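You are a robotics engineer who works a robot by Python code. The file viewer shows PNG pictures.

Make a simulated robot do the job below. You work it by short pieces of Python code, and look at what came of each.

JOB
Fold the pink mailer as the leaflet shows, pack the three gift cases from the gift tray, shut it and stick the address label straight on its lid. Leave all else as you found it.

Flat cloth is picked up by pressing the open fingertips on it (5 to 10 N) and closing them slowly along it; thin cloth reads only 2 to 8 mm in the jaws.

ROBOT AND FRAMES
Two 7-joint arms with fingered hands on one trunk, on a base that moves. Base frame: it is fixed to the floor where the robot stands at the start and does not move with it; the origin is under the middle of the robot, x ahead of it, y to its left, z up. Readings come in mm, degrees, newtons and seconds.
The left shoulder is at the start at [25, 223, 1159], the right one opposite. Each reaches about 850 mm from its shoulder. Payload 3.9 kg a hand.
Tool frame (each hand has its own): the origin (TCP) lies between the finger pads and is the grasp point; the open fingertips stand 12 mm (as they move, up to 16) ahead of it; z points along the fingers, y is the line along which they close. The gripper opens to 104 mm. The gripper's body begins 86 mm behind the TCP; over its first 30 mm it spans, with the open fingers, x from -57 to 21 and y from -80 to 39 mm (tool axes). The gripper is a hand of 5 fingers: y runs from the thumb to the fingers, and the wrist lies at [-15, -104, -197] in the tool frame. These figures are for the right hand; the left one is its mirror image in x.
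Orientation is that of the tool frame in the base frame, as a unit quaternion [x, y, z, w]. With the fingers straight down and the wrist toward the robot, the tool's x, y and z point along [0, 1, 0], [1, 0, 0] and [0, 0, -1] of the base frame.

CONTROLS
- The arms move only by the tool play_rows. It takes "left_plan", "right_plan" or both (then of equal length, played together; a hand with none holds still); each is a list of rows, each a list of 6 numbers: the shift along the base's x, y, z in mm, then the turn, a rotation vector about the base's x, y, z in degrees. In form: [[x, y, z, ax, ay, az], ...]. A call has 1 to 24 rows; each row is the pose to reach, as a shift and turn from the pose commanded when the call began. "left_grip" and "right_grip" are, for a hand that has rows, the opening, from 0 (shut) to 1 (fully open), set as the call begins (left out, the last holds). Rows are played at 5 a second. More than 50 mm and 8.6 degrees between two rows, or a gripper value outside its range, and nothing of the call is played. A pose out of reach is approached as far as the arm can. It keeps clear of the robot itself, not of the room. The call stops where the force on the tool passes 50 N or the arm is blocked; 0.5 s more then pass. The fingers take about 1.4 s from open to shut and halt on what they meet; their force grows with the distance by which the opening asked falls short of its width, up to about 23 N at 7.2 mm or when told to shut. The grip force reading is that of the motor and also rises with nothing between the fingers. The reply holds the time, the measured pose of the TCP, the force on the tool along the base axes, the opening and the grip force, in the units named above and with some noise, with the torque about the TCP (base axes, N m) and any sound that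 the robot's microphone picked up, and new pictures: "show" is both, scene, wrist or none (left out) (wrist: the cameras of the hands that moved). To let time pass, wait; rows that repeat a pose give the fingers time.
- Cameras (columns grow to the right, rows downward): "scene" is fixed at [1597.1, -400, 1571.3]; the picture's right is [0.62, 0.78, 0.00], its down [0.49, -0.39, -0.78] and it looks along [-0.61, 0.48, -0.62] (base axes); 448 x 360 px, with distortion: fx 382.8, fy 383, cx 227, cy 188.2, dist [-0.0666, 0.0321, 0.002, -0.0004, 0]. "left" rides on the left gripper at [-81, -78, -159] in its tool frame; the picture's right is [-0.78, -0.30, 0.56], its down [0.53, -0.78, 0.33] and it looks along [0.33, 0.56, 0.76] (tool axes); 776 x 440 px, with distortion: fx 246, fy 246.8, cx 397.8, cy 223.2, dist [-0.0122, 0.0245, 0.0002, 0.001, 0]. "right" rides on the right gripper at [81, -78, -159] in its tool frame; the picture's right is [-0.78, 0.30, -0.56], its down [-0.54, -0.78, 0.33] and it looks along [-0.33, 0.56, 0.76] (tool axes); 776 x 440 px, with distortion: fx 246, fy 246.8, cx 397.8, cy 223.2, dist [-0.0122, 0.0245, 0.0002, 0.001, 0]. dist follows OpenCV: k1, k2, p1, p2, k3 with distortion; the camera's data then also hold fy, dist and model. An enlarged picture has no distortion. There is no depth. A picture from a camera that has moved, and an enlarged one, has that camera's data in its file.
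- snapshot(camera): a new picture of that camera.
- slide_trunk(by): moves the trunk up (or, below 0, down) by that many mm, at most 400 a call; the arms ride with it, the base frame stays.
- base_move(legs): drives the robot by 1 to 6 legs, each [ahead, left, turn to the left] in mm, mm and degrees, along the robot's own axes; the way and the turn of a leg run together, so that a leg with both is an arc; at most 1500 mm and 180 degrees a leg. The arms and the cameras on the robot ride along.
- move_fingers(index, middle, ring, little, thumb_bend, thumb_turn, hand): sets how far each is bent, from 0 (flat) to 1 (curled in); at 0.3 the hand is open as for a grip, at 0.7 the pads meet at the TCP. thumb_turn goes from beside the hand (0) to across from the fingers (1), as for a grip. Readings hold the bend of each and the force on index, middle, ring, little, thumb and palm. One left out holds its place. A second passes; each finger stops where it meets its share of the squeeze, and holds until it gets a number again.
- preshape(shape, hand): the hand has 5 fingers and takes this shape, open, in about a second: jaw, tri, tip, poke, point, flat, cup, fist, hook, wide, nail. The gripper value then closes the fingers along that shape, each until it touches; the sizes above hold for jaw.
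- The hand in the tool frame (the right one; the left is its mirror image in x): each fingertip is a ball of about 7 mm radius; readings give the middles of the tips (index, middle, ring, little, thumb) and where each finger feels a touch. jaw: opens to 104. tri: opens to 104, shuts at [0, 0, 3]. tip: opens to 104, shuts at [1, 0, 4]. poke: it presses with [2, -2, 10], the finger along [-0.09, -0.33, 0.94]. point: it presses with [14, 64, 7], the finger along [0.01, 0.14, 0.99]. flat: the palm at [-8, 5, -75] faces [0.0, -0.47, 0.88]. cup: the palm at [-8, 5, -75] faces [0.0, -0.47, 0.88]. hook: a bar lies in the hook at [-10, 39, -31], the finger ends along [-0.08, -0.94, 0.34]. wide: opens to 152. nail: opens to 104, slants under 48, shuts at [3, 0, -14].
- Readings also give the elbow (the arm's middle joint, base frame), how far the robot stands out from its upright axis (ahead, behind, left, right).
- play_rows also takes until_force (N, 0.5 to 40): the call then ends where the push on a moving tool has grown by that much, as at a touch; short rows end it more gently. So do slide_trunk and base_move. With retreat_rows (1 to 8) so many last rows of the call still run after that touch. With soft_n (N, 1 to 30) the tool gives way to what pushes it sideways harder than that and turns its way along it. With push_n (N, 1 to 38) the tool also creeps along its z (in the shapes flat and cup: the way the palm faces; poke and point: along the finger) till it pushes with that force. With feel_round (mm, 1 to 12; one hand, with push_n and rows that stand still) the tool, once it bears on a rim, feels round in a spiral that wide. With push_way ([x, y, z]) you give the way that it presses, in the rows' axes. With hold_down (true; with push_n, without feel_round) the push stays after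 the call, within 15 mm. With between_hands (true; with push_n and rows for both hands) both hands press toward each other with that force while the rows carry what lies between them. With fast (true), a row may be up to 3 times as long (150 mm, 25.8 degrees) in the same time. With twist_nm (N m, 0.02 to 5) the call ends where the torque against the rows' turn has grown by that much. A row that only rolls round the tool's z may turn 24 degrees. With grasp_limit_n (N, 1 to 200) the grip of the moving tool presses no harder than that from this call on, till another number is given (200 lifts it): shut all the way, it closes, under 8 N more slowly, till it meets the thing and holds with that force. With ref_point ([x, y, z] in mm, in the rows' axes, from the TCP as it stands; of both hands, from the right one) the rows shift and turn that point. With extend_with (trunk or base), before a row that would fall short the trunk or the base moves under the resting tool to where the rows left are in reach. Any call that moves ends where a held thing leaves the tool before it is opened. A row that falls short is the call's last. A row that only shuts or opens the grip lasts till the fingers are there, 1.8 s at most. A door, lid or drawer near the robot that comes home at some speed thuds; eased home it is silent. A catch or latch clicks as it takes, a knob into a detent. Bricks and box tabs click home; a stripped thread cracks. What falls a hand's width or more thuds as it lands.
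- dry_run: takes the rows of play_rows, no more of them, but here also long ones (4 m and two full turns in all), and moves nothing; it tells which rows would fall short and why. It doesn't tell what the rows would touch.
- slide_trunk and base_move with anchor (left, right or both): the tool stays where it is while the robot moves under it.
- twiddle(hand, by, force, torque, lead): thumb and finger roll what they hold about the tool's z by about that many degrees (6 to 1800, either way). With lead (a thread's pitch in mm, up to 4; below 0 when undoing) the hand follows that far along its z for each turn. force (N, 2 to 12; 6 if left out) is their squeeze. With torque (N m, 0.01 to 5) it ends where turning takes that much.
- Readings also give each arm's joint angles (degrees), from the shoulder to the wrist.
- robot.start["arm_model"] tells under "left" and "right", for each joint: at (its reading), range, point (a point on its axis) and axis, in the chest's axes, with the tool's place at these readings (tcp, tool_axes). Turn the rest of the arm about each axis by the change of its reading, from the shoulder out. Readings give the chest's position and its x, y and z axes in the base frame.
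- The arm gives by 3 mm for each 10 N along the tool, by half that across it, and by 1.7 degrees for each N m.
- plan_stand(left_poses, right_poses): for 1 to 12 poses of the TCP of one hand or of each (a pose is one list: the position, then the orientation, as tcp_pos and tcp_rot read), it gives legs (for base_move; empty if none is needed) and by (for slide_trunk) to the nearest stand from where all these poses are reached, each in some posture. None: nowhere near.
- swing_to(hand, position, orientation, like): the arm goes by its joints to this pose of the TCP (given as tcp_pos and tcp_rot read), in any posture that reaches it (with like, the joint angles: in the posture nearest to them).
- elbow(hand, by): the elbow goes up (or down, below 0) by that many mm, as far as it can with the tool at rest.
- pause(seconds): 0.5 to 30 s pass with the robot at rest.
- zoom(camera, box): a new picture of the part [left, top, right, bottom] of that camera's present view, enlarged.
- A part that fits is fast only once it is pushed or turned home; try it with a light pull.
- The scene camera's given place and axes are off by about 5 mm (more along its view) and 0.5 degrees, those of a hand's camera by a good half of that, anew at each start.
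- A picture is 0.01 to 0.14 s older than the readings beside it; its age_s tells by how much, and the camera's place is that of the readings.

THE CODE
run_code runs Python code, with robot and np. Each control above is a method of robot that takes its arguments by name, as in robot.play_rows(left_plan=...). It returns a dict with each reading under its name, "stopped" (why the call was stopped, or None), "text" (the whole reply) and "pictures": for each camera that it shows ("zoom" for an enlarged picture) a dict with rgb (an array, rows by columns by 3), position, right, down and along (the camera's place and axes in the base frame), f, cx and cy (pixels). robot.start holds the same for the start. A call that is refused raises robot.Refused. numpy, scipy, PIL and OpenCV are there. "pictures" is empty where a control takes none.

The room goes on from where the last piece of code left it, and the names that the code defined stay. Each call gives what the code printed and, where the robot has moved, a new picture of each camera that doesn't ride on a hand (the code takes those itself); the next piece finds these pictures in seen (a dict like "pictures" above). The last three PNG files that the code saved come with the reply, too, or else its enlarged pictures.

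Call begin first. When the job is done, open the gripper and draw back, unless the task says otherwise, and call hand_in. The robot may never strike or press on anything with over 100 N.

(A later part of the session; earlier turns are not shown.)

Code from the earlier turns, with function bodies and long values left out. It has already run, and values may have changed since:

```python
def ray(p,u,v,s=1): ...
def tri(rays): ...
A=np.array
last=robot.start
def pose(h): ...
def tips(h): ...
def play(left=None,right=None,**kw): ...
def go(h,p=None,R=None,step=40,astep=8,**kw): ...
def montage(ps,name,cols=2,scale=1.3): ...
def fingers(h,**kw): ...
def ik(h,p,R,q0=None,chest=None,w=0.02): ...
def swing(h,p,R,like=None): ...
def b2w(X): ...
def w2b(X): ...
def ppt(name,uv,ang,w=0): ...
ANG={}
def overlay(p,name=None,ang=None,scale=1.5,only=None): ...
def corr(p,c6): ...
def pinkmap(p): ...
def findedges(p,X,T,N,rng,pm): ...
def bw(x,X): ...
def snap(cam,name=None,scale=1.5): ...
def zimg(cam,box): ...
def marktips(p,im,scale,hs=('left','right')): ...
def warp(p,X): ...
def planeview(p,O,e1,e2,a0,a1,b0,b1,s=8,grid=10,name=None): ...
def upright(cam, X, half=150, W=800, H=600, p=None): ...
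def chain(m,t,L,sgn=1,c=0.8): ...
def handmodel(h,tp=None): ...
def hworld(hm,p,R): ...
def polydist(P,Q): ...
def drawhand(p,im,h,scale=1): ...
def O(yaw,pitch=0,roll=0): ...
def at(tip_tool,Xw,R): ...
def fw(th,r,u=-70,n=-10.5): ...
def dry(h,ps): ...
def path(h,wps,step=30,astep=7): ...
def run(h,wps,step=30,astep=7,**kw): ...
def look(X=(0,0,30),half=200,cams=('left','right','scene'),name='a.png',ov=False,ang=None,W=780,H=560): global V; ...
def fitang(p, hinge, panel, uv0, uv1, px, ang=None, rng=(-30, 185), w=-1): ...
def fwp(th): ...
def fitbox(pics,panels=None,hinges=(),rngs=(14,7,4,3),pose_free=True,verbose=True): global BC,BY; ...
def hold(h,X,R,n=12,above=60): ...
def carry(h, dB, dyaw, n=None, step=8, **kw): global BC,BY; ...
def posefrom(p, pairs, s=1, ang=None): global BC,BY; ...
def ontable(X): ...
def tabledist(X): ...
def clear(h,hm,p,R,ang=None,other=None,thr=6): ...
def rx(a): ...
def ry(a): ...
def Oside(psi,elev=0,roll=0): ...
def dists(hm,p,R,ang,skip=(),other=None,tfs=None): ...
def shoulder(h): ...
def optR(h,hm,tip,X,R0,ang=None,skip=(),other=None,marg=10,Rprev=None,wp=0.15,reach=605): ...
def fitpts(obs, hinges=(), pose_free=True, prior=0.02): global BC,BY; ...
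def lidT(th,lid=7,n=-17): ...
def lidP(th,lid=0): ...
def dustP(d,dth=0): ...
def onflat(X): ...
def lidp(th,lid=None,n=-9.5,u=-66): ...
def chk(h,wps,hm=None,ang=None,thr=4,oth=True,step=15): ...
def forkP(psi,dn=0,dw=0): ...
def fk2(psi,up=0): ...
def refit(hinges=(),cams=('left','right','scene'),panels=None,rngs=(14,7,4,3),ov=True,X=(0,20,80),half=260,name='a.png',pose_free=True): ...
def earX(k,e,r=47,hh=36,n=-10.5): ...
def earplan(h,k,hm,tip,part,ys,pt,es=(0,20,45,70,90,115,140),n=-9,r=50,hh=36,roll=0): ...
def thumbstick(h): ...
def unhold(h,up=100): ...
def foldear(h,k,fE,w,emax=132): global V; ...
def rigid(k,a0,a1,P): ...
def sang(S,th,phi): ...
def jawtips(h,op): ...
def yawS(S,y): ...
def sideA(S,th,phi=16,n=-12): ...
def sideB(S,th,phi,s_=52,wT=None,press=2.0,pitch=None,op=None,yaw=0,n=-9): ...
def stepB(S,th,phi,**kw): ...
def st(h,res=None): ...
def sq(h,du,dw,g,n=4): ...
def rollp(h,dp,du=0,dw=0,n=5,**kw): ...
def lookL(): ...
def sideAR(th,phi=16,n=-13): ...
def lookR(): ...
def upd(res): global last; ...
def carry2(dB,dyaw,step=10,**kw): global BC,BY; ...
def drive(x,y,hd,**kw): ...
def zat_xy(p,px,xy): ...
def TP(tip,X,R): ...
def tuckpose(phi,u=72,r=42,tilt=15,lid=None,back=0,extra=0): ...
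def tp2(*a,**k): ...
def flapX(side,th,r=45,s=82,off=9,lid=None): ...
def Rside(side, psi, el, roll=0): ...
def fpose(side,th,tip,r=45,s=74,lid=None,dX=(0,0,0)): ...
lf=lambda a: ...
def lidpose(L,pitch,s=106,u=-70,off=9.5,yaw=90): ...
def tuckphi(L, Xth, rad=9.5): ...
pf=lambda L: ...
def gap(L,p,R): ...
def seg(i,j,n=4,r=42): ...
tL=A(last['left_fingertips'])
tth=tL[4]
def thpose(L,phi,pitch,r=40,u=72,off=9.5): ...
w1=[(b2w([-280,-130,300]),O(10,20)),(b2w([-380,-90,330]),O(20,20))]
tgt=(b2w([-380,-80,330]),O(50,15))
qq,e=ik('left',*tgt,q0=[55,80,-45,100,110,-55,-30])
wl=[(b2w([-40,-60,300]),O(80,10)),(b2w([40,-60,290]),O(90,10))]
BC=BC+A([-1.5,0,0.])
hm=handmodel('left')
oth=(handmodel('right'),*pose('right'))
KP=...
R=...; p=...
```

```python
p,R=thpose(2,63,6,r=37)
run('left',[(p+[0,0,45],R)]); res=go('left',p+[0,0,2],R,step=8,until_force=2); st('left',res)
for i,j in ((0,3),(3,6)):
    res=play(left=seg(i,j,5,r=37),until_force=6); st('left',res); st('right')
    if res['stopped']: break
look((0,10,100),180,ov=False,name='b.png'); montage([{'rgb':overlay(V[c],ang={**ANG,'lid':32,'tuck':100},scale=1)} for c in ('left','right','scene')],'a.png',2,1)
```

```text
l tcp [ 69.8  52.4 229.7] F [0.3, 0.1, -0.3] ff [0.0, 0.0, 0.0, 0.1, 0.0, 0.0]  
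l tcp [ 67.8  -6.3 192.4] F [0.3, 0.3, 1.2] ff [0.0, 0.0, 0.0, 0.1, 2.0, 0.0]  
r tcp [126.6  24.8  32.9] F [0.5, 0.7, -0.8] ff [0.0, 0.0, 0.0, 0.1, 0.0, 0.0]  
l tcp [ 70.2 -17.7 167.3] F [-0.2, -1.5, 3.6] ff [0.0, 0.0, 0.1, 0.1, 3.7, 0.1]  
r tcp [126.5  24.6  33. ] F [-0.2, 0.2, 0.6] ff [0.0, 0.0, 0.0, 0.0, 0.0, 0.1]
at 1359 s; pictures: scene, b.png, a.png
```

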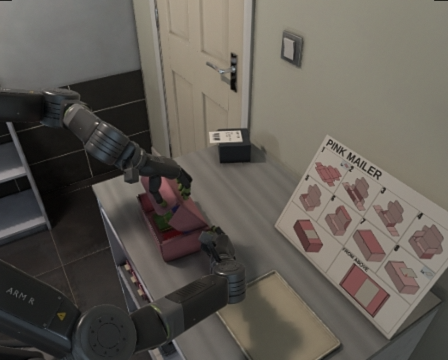

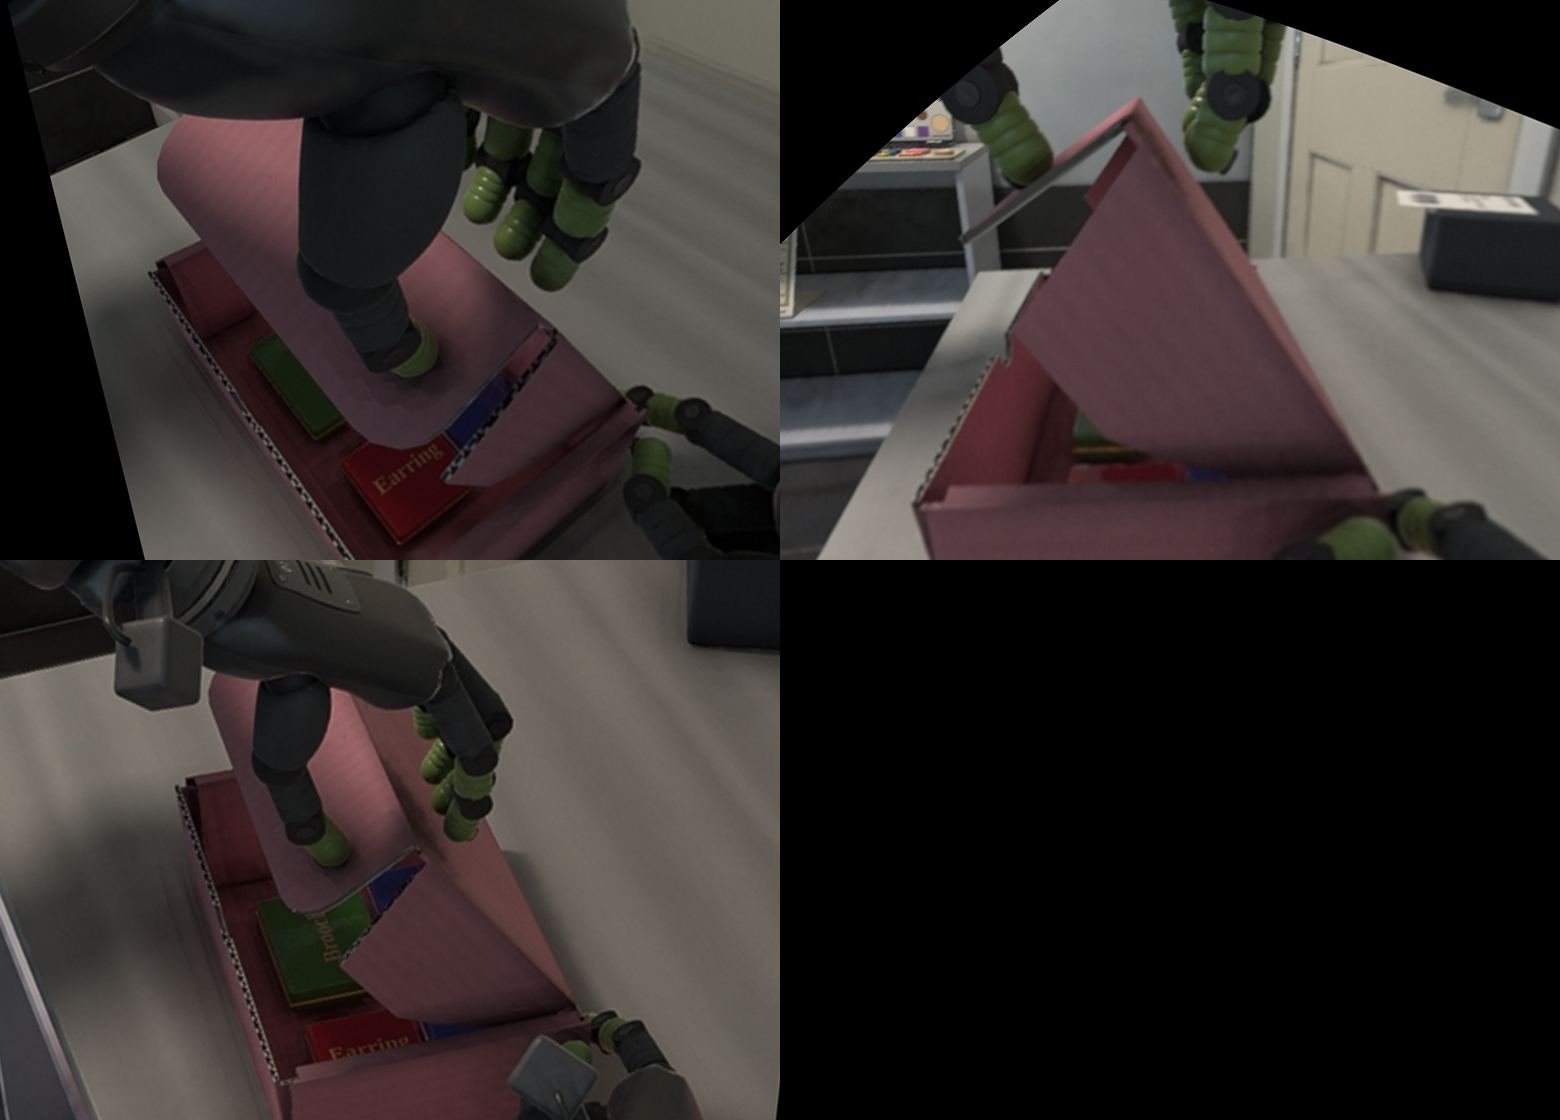

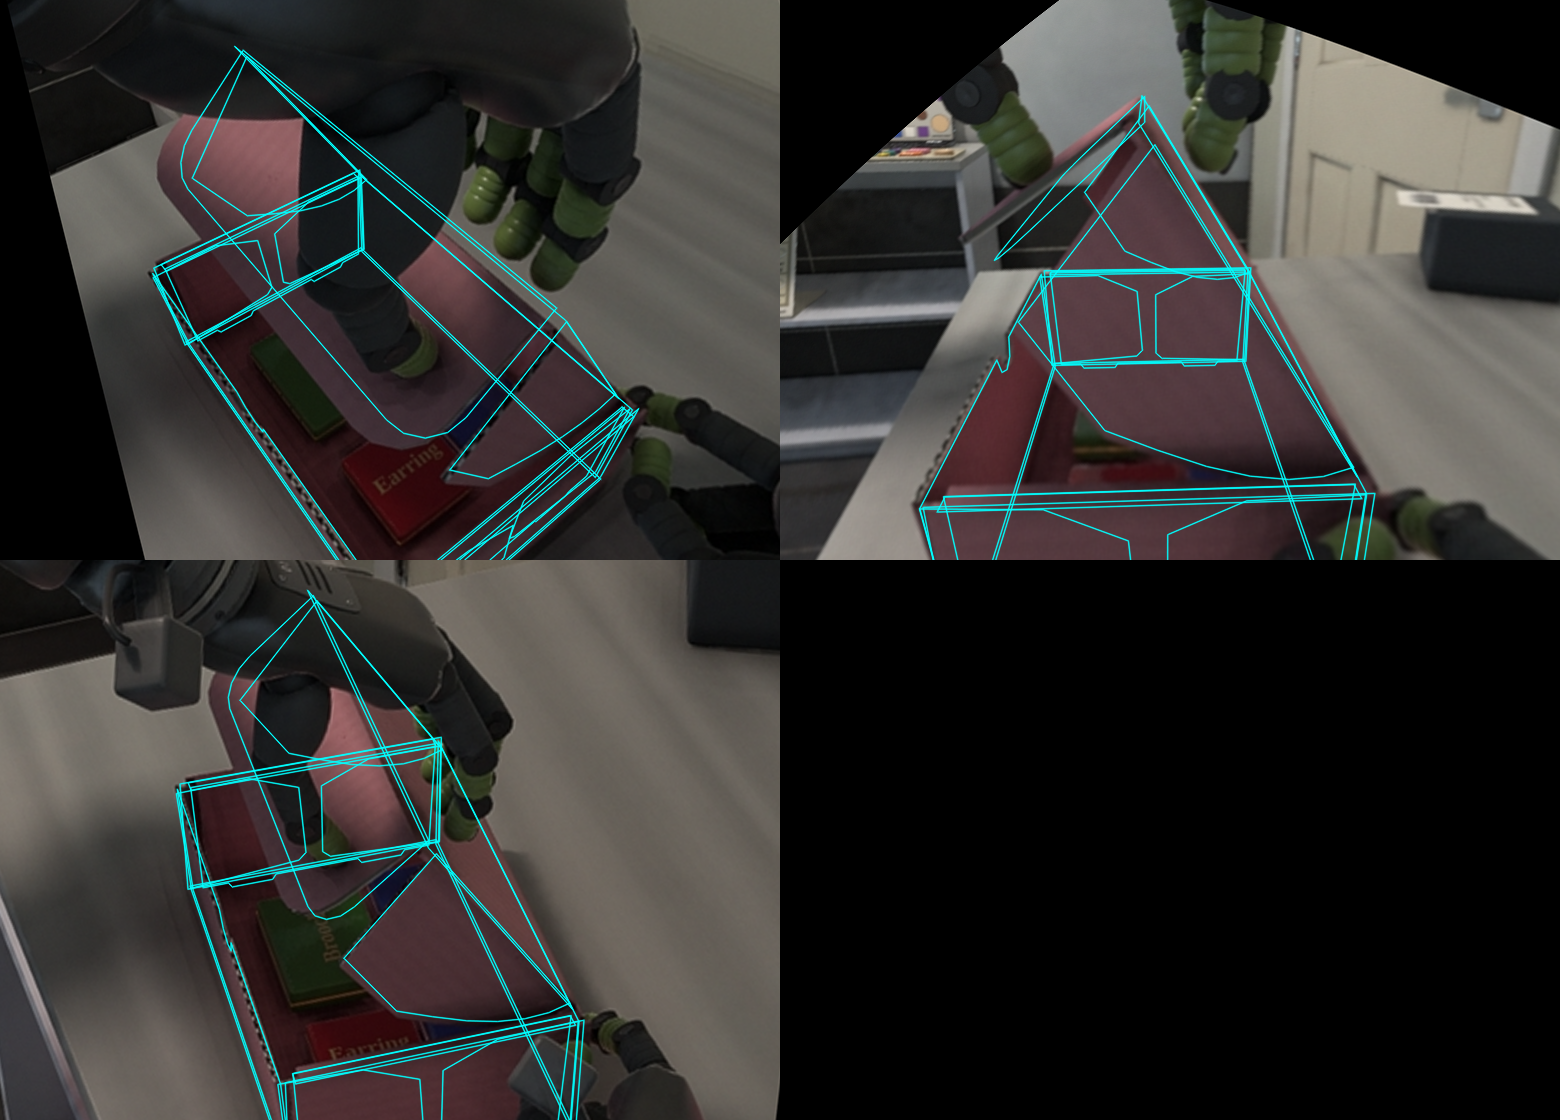

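```python
print(last['left_fingertips'])
res=play(left=seg(6,8,8,r=37),until_force=5); st('left',res); st('right'); print(last['left_fingertips'])
look((0,0,90),170,ov=False,name='b.png'); montage([{'rgb':overlay(V[c],ang={**ANG,'lid':50,'tuck':97},scale=1)} for c in ('left','right','scene')],'a.png',2,1)
```

```text
[[-5.3, 35.0, 4.0], [11.2, 35.0, 4.0], [28.3, 36.1, 0.5], [42.4, 37.3, -12.1], [-0.6, -19.9, 3.7]]
l tcp [ 70.  -42.4 132.6] F [-1.3, -1.9, 2.5] ff [0.1, 0.0, 0.0, 0.0, 3.0, 0.0]  
r tcp [126.7  24.9  33. ] F [0.7, 0.9, -0.1] ff [0.6, 0.0, 0.0, 0.0, 0.1, 0.1]  
[[-5.3, 35.0, 4.0], [11.2, 35.0, 4.0], [28.3, 36.1, 0.5], [42.4, 37.3, -12.1], [-1.0, -17.9, 2.7]]
at 1363 s; pictures: scene, b.png, a.png
```

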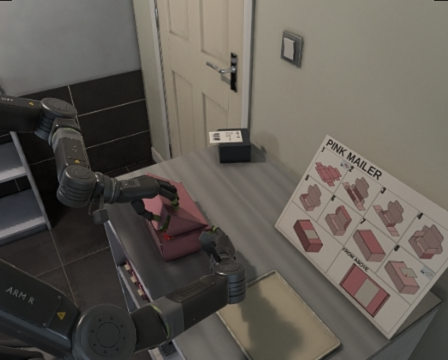

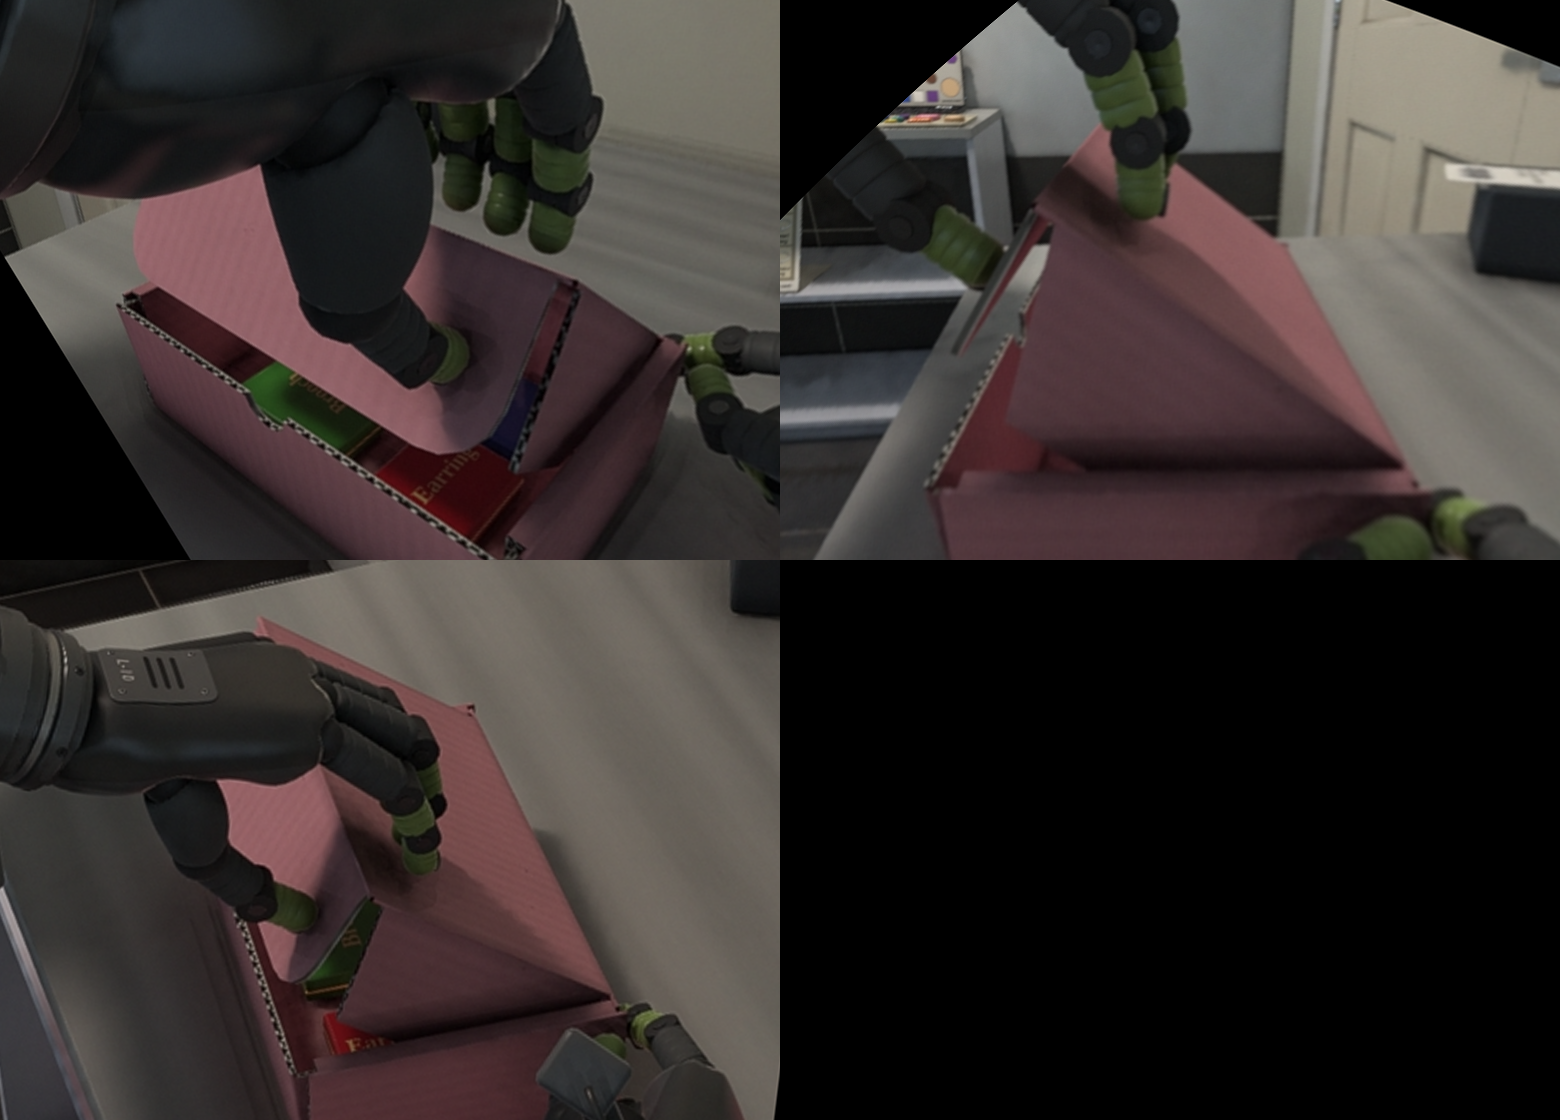

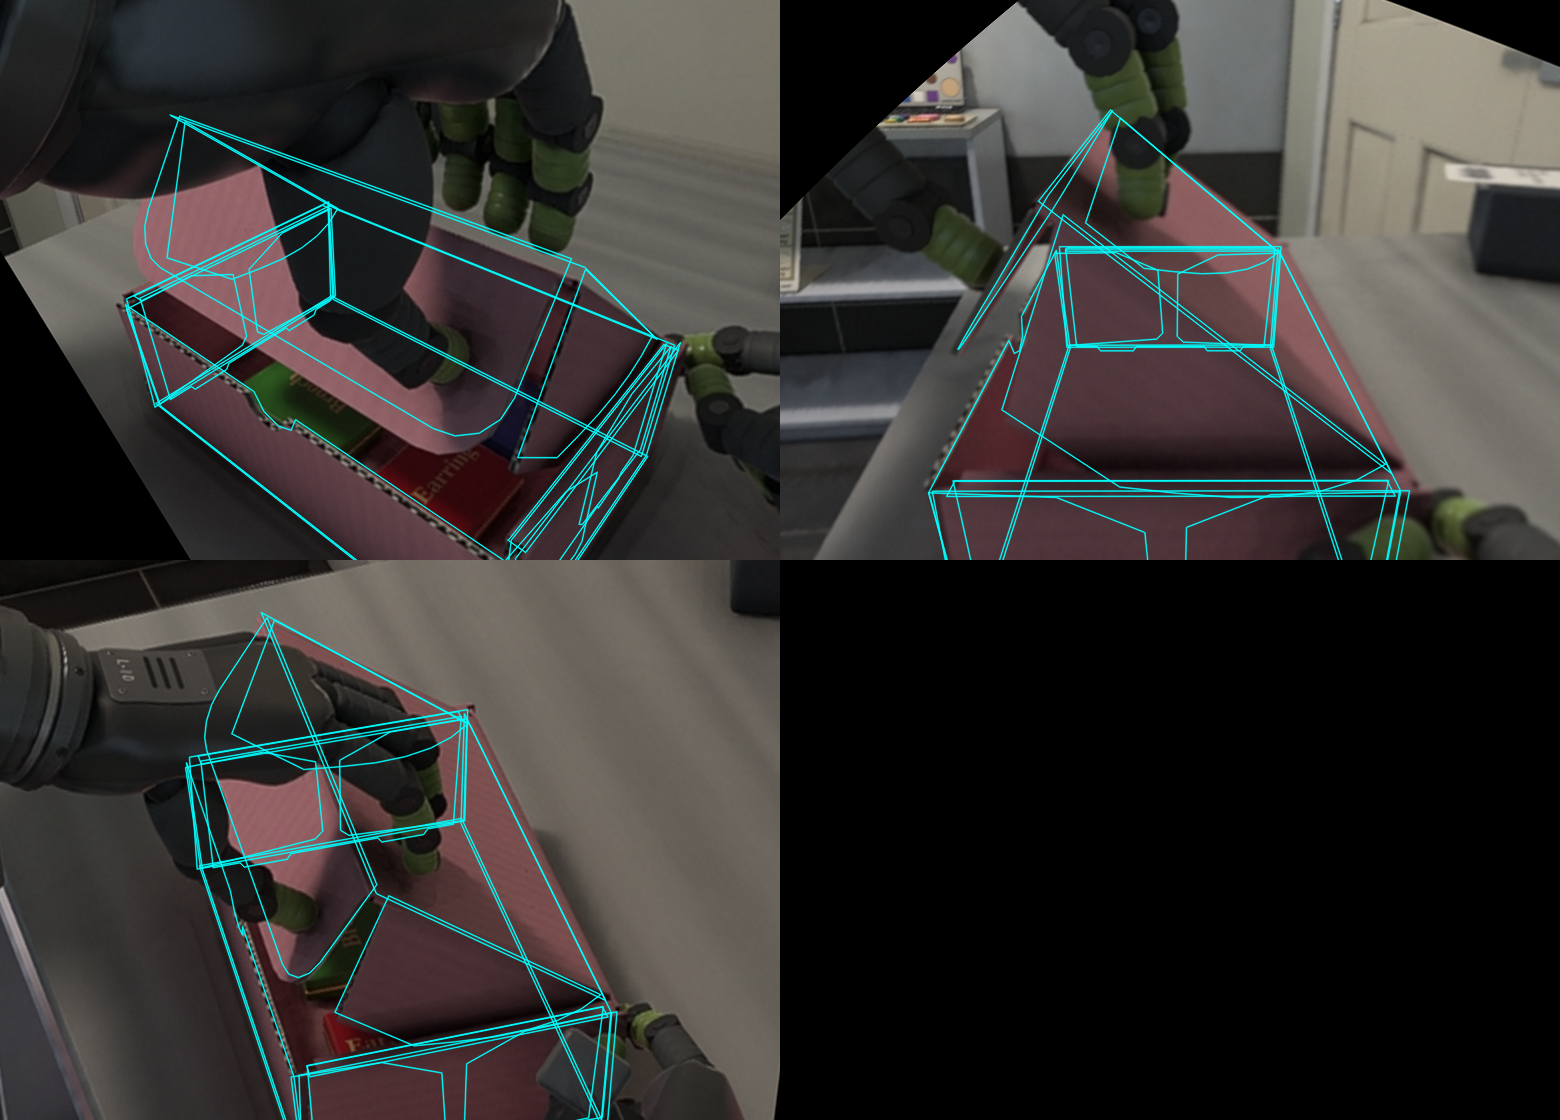

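```python
L,R_,S_=V['left'],V['right'],V['scene']
sv=dict(ANG); ANG.update(lid=52,tuck=93)
obs=[(L,(573,281),'lid',(97.3,265.3)),(R_,(260,207),'lid',(97.3,265.3)),(S_,(375,338),'lid',(97.3,265.3)),(S_,(262,58),'lid',(-97.3,265.3)),(L,(121,305),'front',(-105,-134.7)),(R_,(152,487),'front',(105,-134.7)),(S_,(296,515),'front',(105,-134.7)),(S_,(470,149),'back',(-104,135.5)),(S_,(612,442),'back',(100,135.5)),(L,(510,541),'front',(105,-134.7)),
(R_,(177,351),'tuck',(76,327.5)),(L,(449,453),'tuck',(76,327.5)),(S_,(296,422),'tuck',(76,327.5))]
fitpts(obs,hinges=('lid','tuck','front'),prior=0.02)
H=ppt('lid',[0,135.5],ANG); T=ppt('tuck',[0,328],ANG,-3); F=ppt('front',[50,-134.7],ANG); th=w2b(tips('left')[4])
print('tip radius',np.linalg.norm((T-H)[1:]),'wall',np.linalg.norm((F-H)[1:]),'tip',T,'thumb',th,tuckphi(ANG['lid'],th))
```

```text
res [1.9 2.2 0.7 1.6 2.3 1.4 0.5 1.7 1.  4.8 3.8 4.2 4.2] [887.2 -32.1 793.6] -11.5 {'lid': 52.3, 'tuck': 96.1, 'front': 85.2}
tip radius 139.40502272134384 wall 137.59528936348008 tip [  0.  -70.2  95.5] thumb [ 71.6 -60.7 122.8] (np.float64(99.3), np.float64(35.3))
at 1363 s; pictures: none, as the robot has not moved
```

```python
KP2=[(51,103,25),(52,105,27),(53.5,106.5,29),(55,107,31),(57,107,33),(59,107,35)]
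res=play(left=[thpose(*k,r=36) for k in KP2],until_force=5); st('left',res); st('right')
th=w2b(tips('left')[4]); print(th)
a=upright('right',b2w([80,-62,80]),60,780,560); b=upright('scene',b2w([80,-62,80]),60,780,560); c=upright('left',b2w([50,-62,80]),80,780,560)
montage([a,b,c],'a.png',2,1)
```

```text
l tcp [ 68.7 -46.9 118.6] F [-0.1, -3.6, 3.4] ff [0.0, 0.0, 0.1, 0.0, 3.2, 0.1]  
r tcp [127.6  22.   33. ] F [0.9, 1.7, 0.8] ff [2.5, 0.0, 0.1, 0.1, 0.0, 0.0]  
[ 69.1 -61.9 104.6]
at 1364 s; pictures: scene, a.png
```

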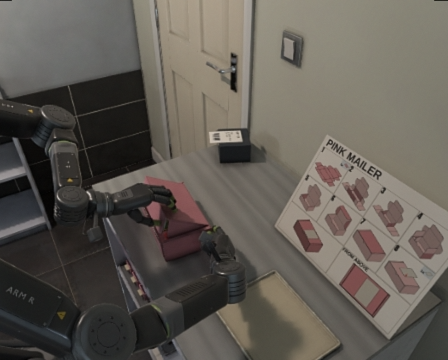

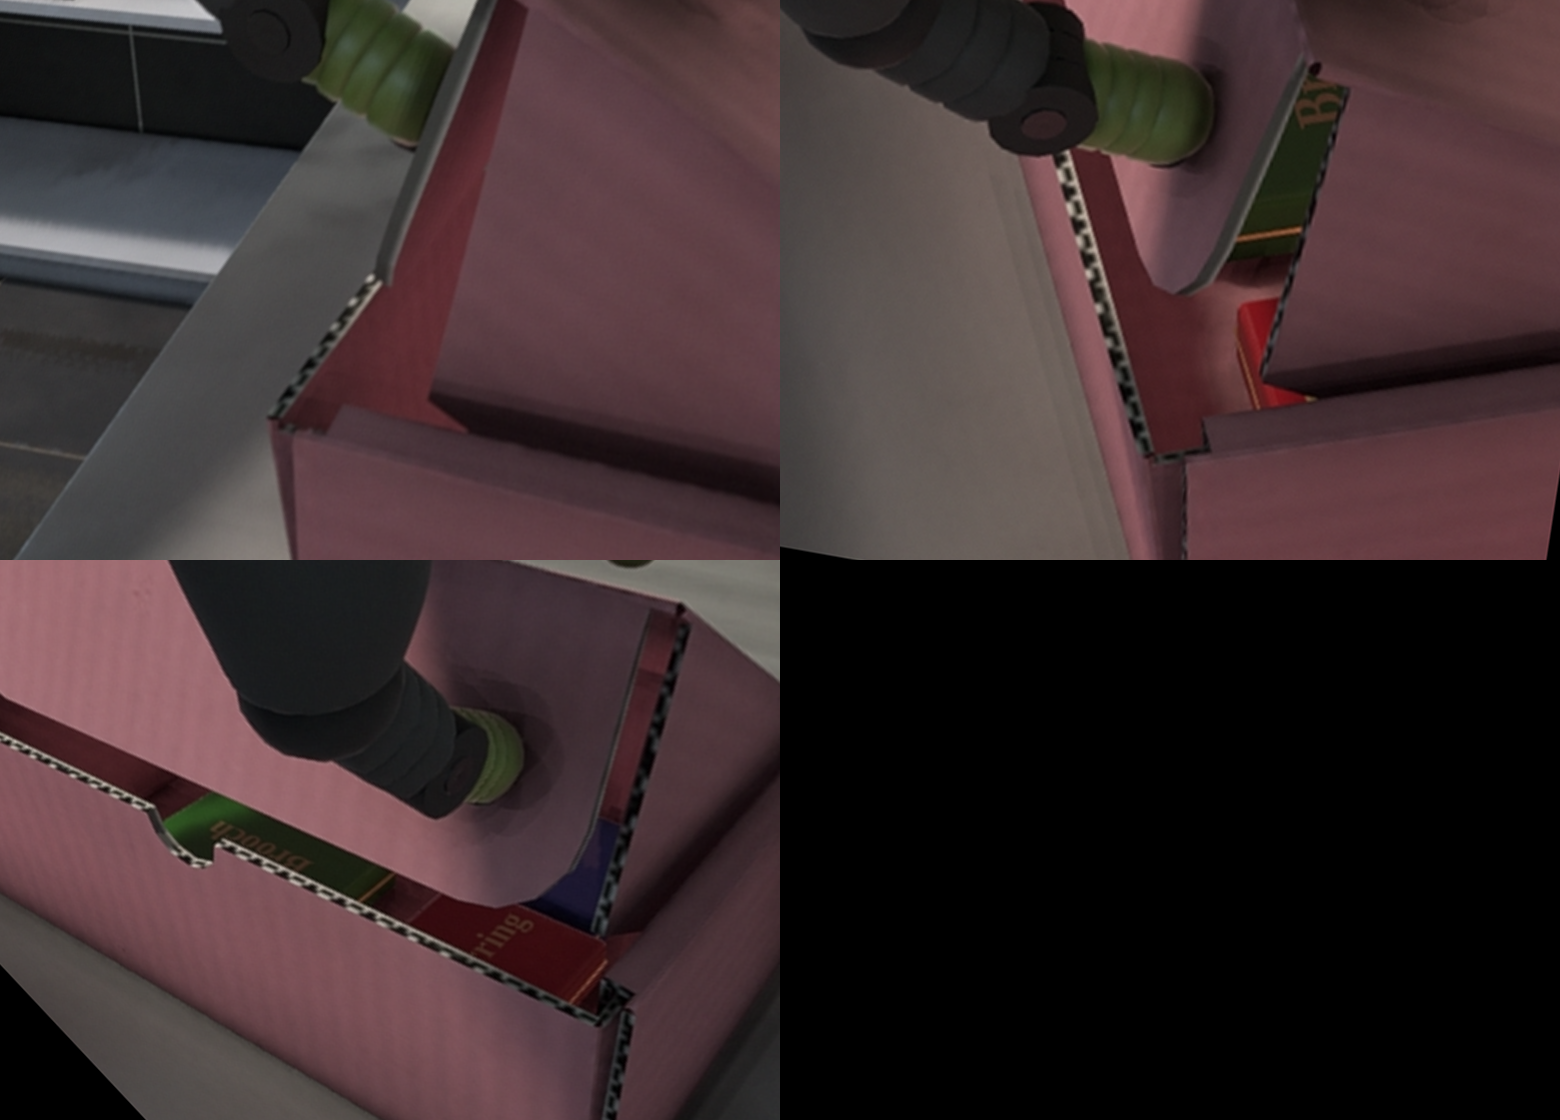

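```python
T,r1=tri([ray(a,382,283),ray(b,403,294),ray(c,500,346)]); F,r2=tri([ray(a,274,416),ray(b,368,455),ray(c,600,461)])
print(w2b(T),r1,w2b(F),r2)
```

```text
[ 78.4 -62.4  76.8] [1.9, 2.9, 1.5] [103.9 -71.5  67.9] [0.6, 0.5, 0.5]
at 1364 s; pictures: none, as the robot has not moved
```

```python
KP3=[(60.5,107,35.5),(62,106.5,36),(63.5,106,36.5),(65,105.5,37),(66.5,105,38),(68,104,39)]
for k in KP3[-3:]:
    p,R=thpose(*k,r=36); print(w2b(p+R.apply(tth)),*gap(k[0]+2,p,R),clear('left',hm,p,R,{'lid':k[0]+2,'tuck':100},oth,thr=6))
res=play(left=[thpose(*k,r=36) for k in KP3],until_force=4); st('left',res); st('right'); print(w2b(tips('left')))
a=upright('right',b2w([80,-42,85]),80,780,560); b=upright('scene',b2w([60,-42,80]),100,780,560); c=upright('left',b2w([30,-62,80]),110,780,560)
montage([a,b,c],'a.png',2,1)
```

```text
[ 72.  -64.9  90.8] [102. 102. 105.] [5. 5. 8.] thumb/tuck:-3
[ 72.  -65.8  87.4] [102. 102. 105.] [5. 5. 7.] thumb/tuck:-3
[ 72.  -66.8  84.2] [102. 102. 105.] [4. 4. 7.] thumb/tuck:-2
l tcp [ 68.9 -54.4  97.2] F [-1.8, -2.0, 1.5] ff [0.0, 0.1, 0.1, 0.1, 2.6, 0.1]  
r tcp [128.5  22.2  33.1] F [1.0, 2.7, 0.9] ff [2.7, 0.1, 0.0, 0.0, 0.0, 0.2]  
[[ 74.3 -24.7 116.1]
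 [ 57.8 -24.7 116.1]
 [ 40.7 -26.  119.6]
 [ 26.7 -33.  130.2]
 [ 69.3 -68.4  82.3]]
at 1366 s; pictures: scene, a.png
```

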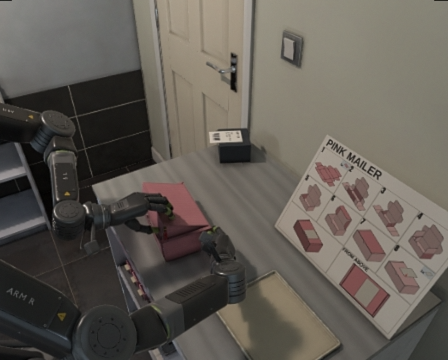

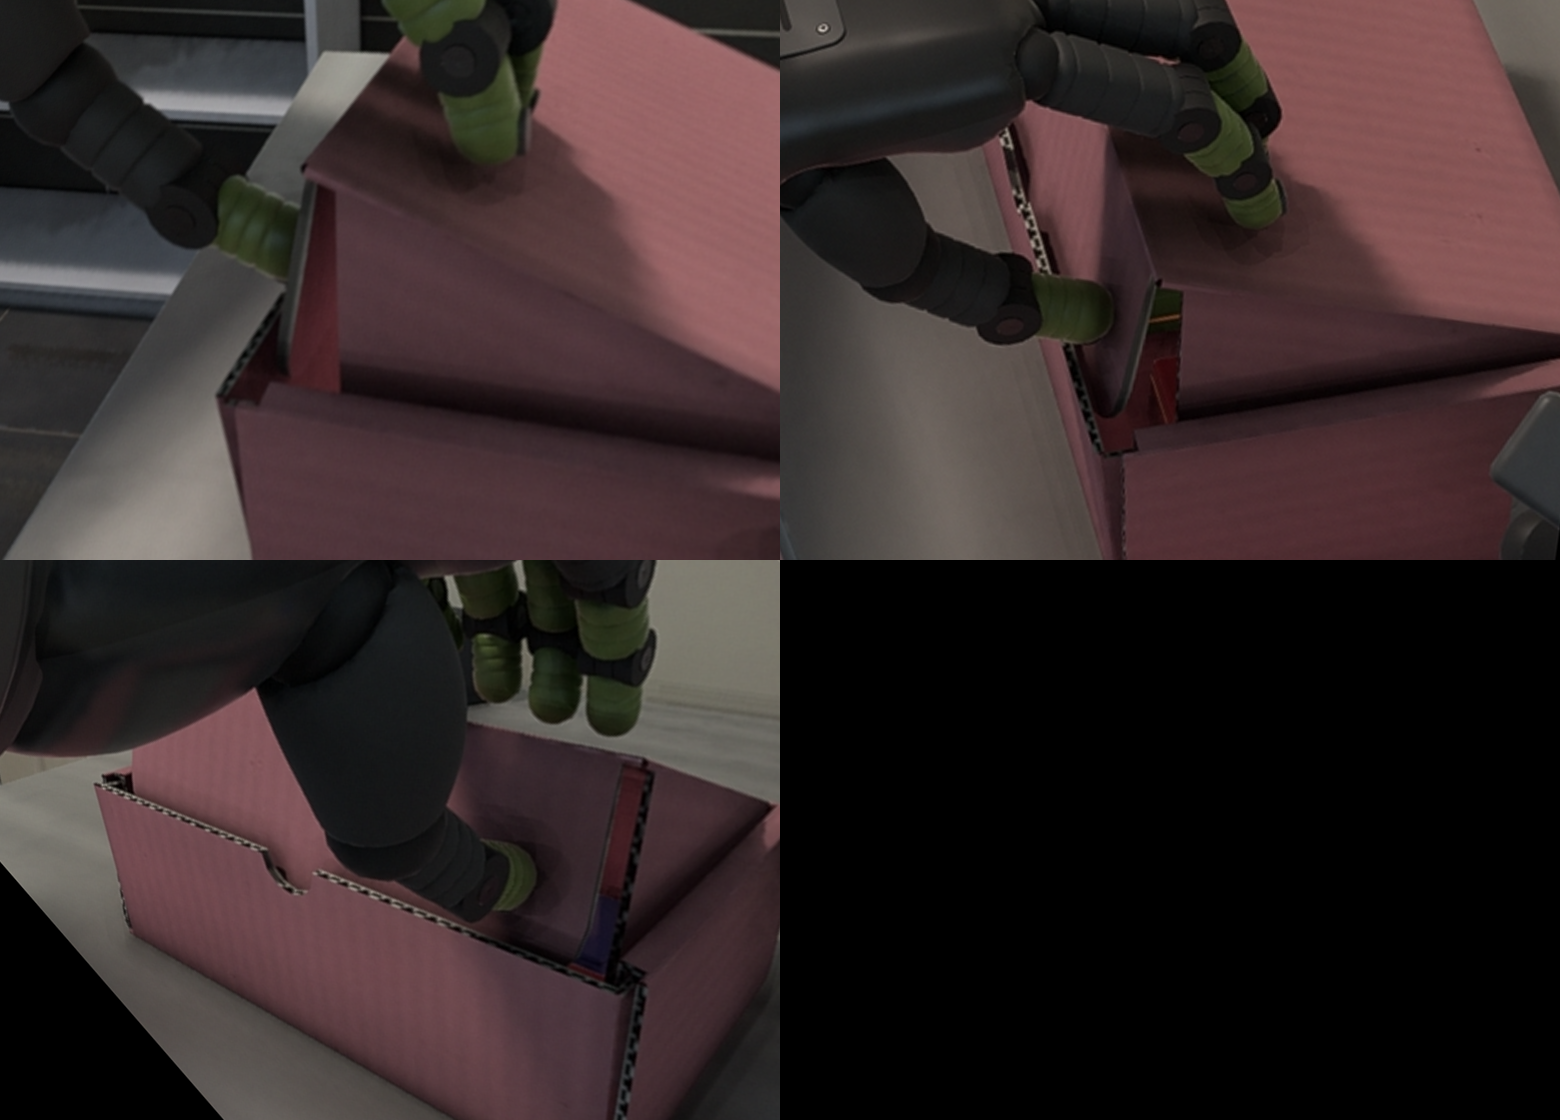

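```python
p,R=pose('left'); Xt=tips('left')[4]; tt_=A(last['left_fingertips'][4]); tmL=A([3,35,4.])
R1=O(90,31); res=play(left=[(at(tt_,Xt,O(90,a)),O(90,a)) for a in (37,35,33,31)],until_force=4); st('left',res)
p,R=pose('left'); Xf=p+R.apply(tmL); print(w2b(Xf))
res=play(left=[(at(tmL,Xf+[0,0,-0.12*(31-a)],O(90,a)),O(90,a)) for a in np.arange(28,12,-2.5)],until_force=5); st('left',res); st('right')
fingers('left',thumb_bend=0.35); upd(robot.pause(seconds=1)); st('left'); print(w2b(tips('left')))
a=upright('right',b2w([80,-42,85]),80,780,560); b=upright('scene',b2w([60,-42,80]),100,780,560); c=upright('left',b2w([30,-62,80]),110,780,560)
montage([a,b,c],'a.png',2,1)
```

```text
l tcp [ 71.  -51.7  96.3] F [-1.1, -2.9, 0.7] ff [0.0, 0.1, 0.0, 0.1, 2.9, 0.1]  
[ 67.8 -19.7 110.8]
l tcp [ 70.2 -54.7 103.7] F [1.0, 1.6, 1.8] ff [0.5, 2.3, 0.0, 0.0, 0.1, 0.0]  
r tcp [127.8  21.7  32.3] F [-0.5, -0.4, -0.3] ff [0.2, 0.0, 0.0, 0.0, 0.0, 0.0]  
l tcp [ 70.5 -54.5 103.6] F [-0.6, 0.8, 3.3] ff [0.4, 2.1, 0.0, 0.0, 0.0, 0.0]  
[[  76.7  -18.9  108. ]
 [  59.8  -18.5  107.9]
 [  42.2  -19.3  111.6]
 [  28.1  -21.   124.1]
 [  67.5 -105.3   89.1]]
at 1371 s; pictures: scene, a.png
```

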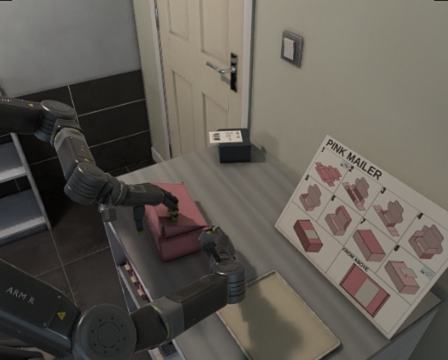

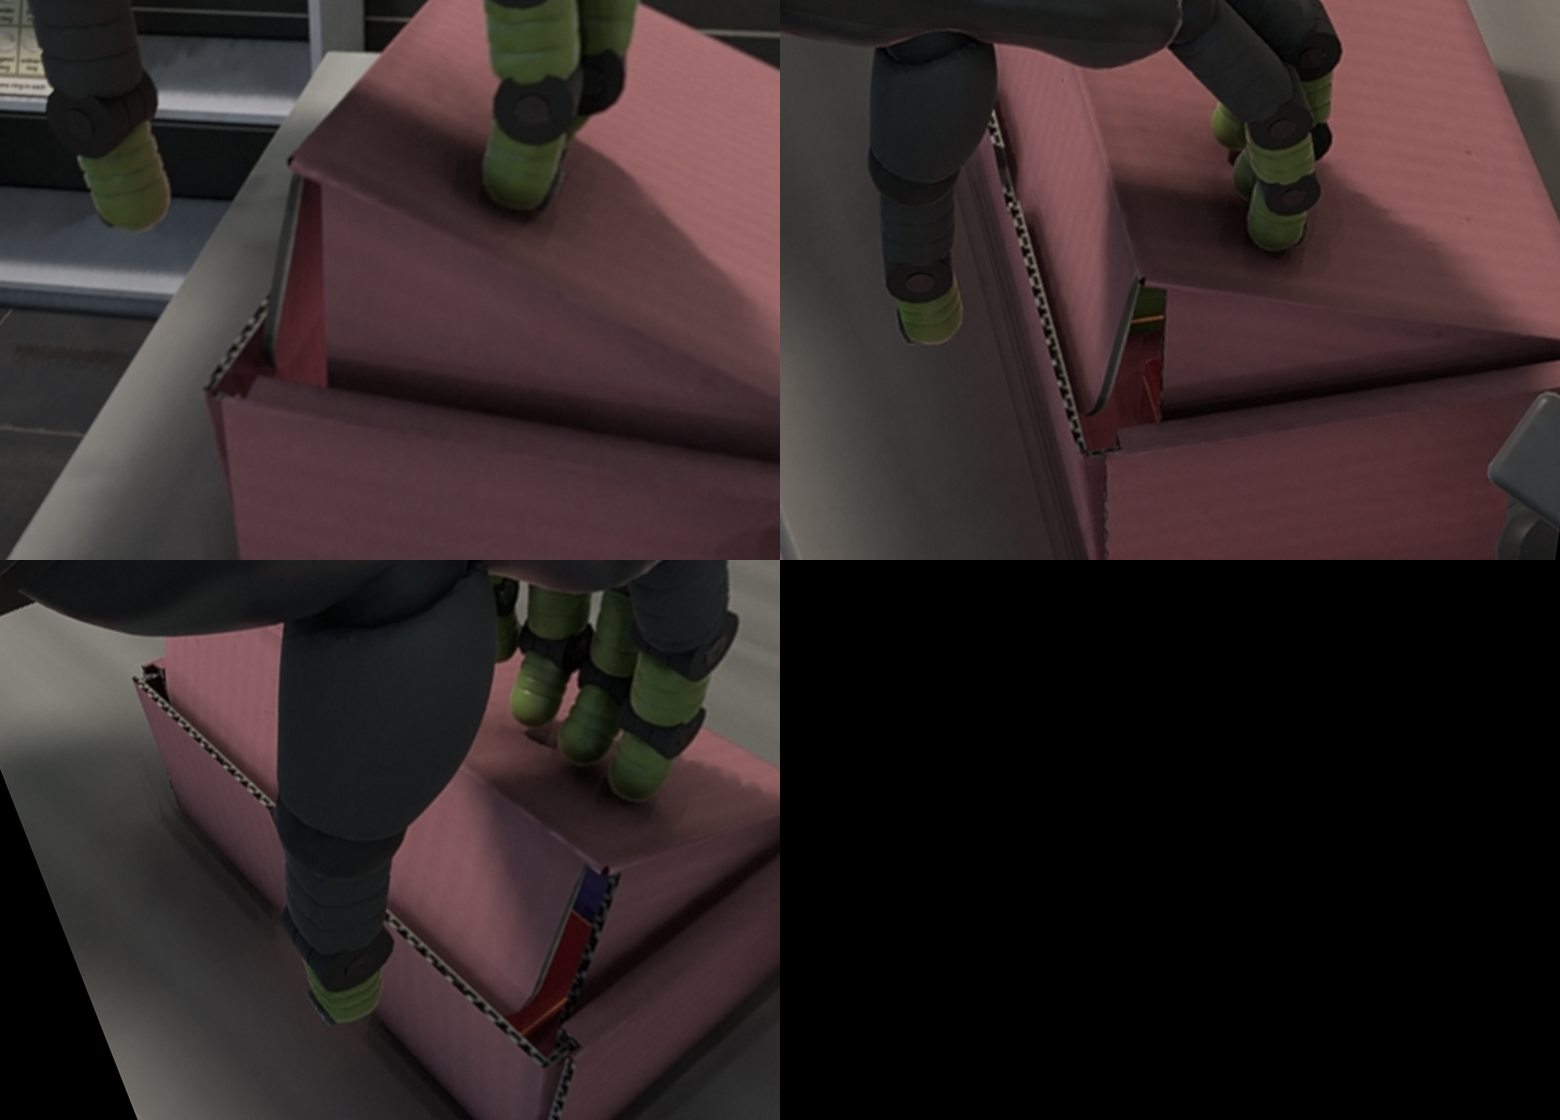

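```python
p,R=pose('left'); Xf=w2b(p+R.apply(tmL)); Hh=A([0,65,70.]); d=Xf[1:]-Hh[1:]; rad=np.linalg.norm(d); a0=np.arctan2(d[1],d[0])
P=[(at(tmL,b2w([Xf[0],Hh[1]+rad*np.cos(a),Hh[2]+rad*np.sin(a)]),R),R) for a in np.linspace(a0,np.radians(180-6),12)[1:]]
res=play(left=P,until_force=6); st('left',res); print(w2b(tips('left')[:2]))
for k in range(4):
    res=go('left',pose('left')[0]+[0,0,-2],R,step=1,until_force=4); print(w2b(tips('left')[:2]),last['left_contact_force'],last['left_finger forces'],res['stopped'])
    if last['left_contact_force'][2]>7: break
a=upright('right',b2w([80,-12,65]),100,780,560); b=upright('scene',b2w([30,0,60]),150,780,560); c=upright('left',b2w([0,-42,60]),130,780,560)
montage([a,b,c],'a.png',2,1)
```

```text
l tcp [ 69.9 -62.7  75.2] F [0.3, 1.5, 3.3] ff [0.1, 2.2, 0.0, 0.0, 0.0, 0.0]  
[[ 76.5 -26.9  78.8]
 [ 59.2 -25.6  80.5]]
[[ 76.4 -25.2  76.8]
 [ 59.1 -23.8  78.6]] [0.3, 0.9, 2.5] [0.1, 2.1, 0.0, 0.0, 0.0, 0.0] None
[[ 75.9 -26.1  74.9]
 [ 58.6 -24.7  76.5]] [1.2, 0.5, 2.2] [0.0, 1.9, 0.1, 0.0, 0.1, 0.1] None
[[ 76.4 -25.   73.3]
 [ 59.3 -24.9  74.2]] [-0.3, 0.5, 2.2] [0.0, 1.7, 0.1, 0.0, 0.0, 0.0] None
[[ 76.4 -28.1  71.6]
 [ 59.3 -28.1  72.5]] [1.4, 0.0, 3.6] [1.3, 2.3, 0.0, 0.0, 0.0, 0.0] None
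at 1377 s; pictures: scene, a.png
```

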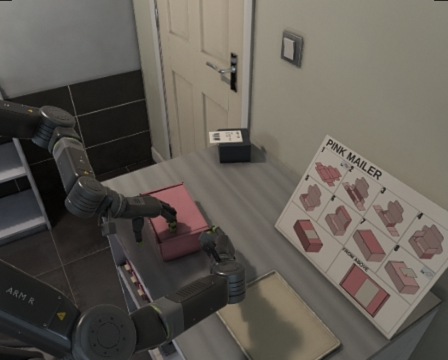

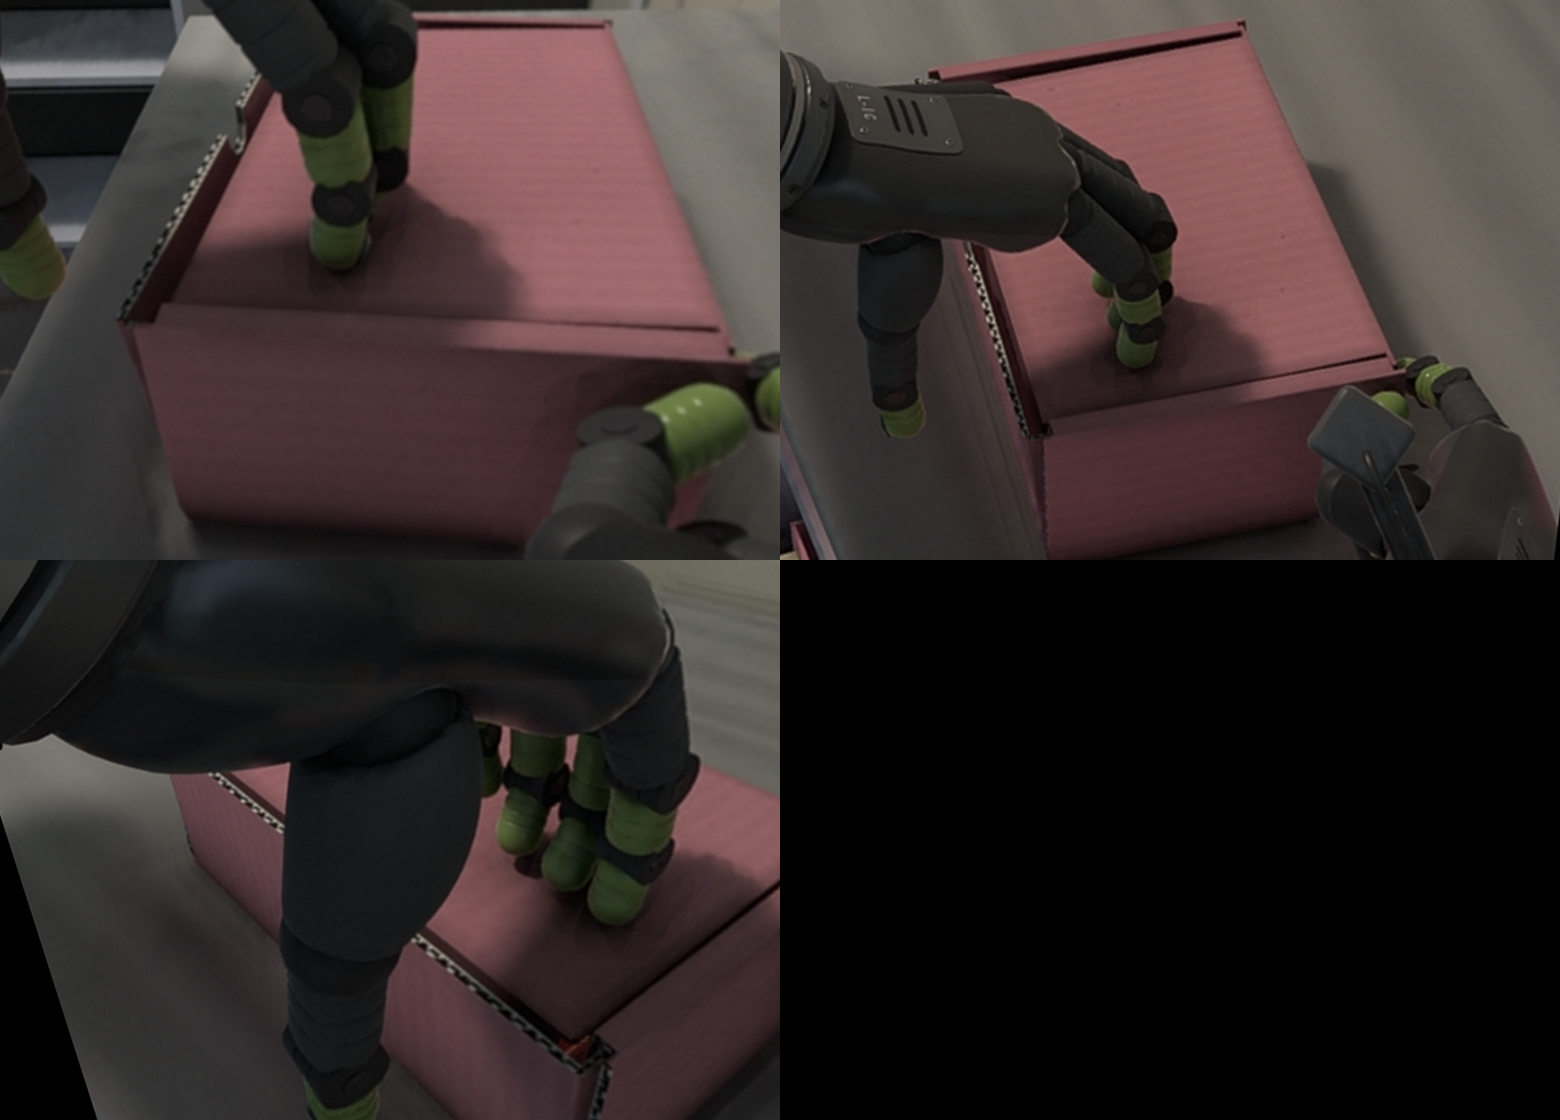

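```python
upd(robot.pause(seconds=5)); st('left')
for k in range(8):
    res=go('left',pose('left')[0]+[0,0,2.5],R,step=1.3); print(w2b(tips('left')[1]),last['left_finger forces'])
    if k>2 and max(last['left_finger forces'][:3])<0.2: break
upd(robot.pause(seconds=2)); st('left')
a=upright('right',b2w([80,-12,65]),100,780,560); b=upright('scene',b2w([30,0,60]),150,780,560); c=upright('left',b2w([0,-42,60]),130,780,560)
montage([a,b,c],'a.png',2,1)
```

```text
l tcp [ 70.1 -63.5  68. ] F [0.3, -1.5, 4.7] ff [2.3, 2.4, 0.0, 0.1, 0.0, 0.0]  
[ 59.  -25.6  73.6] [0.0, 0.3, 0.0, 0.0, 0.1, 0.0]
[ 60.6 -26.2  76.3] [0.1, 0.0, 0.0, 0.1, 0.0, 0.0]
[ 59.5 -26.4  77.7] [0.1, 0.0, 0.0, 0.0, 0.1, 0.0]
[ 58.8 -27.2  80.4] [0.0, 0.0, 0.0, 0.0, 0.1, 0.0]
l tcp [ 69.6 -62.6  76.1] F [0.1, -0.2, 0.3] ff [0.1, 0.0, 0.0, 0.1, 0.0, 0.1]
at 1387 s; pictures: scene, a.png
```

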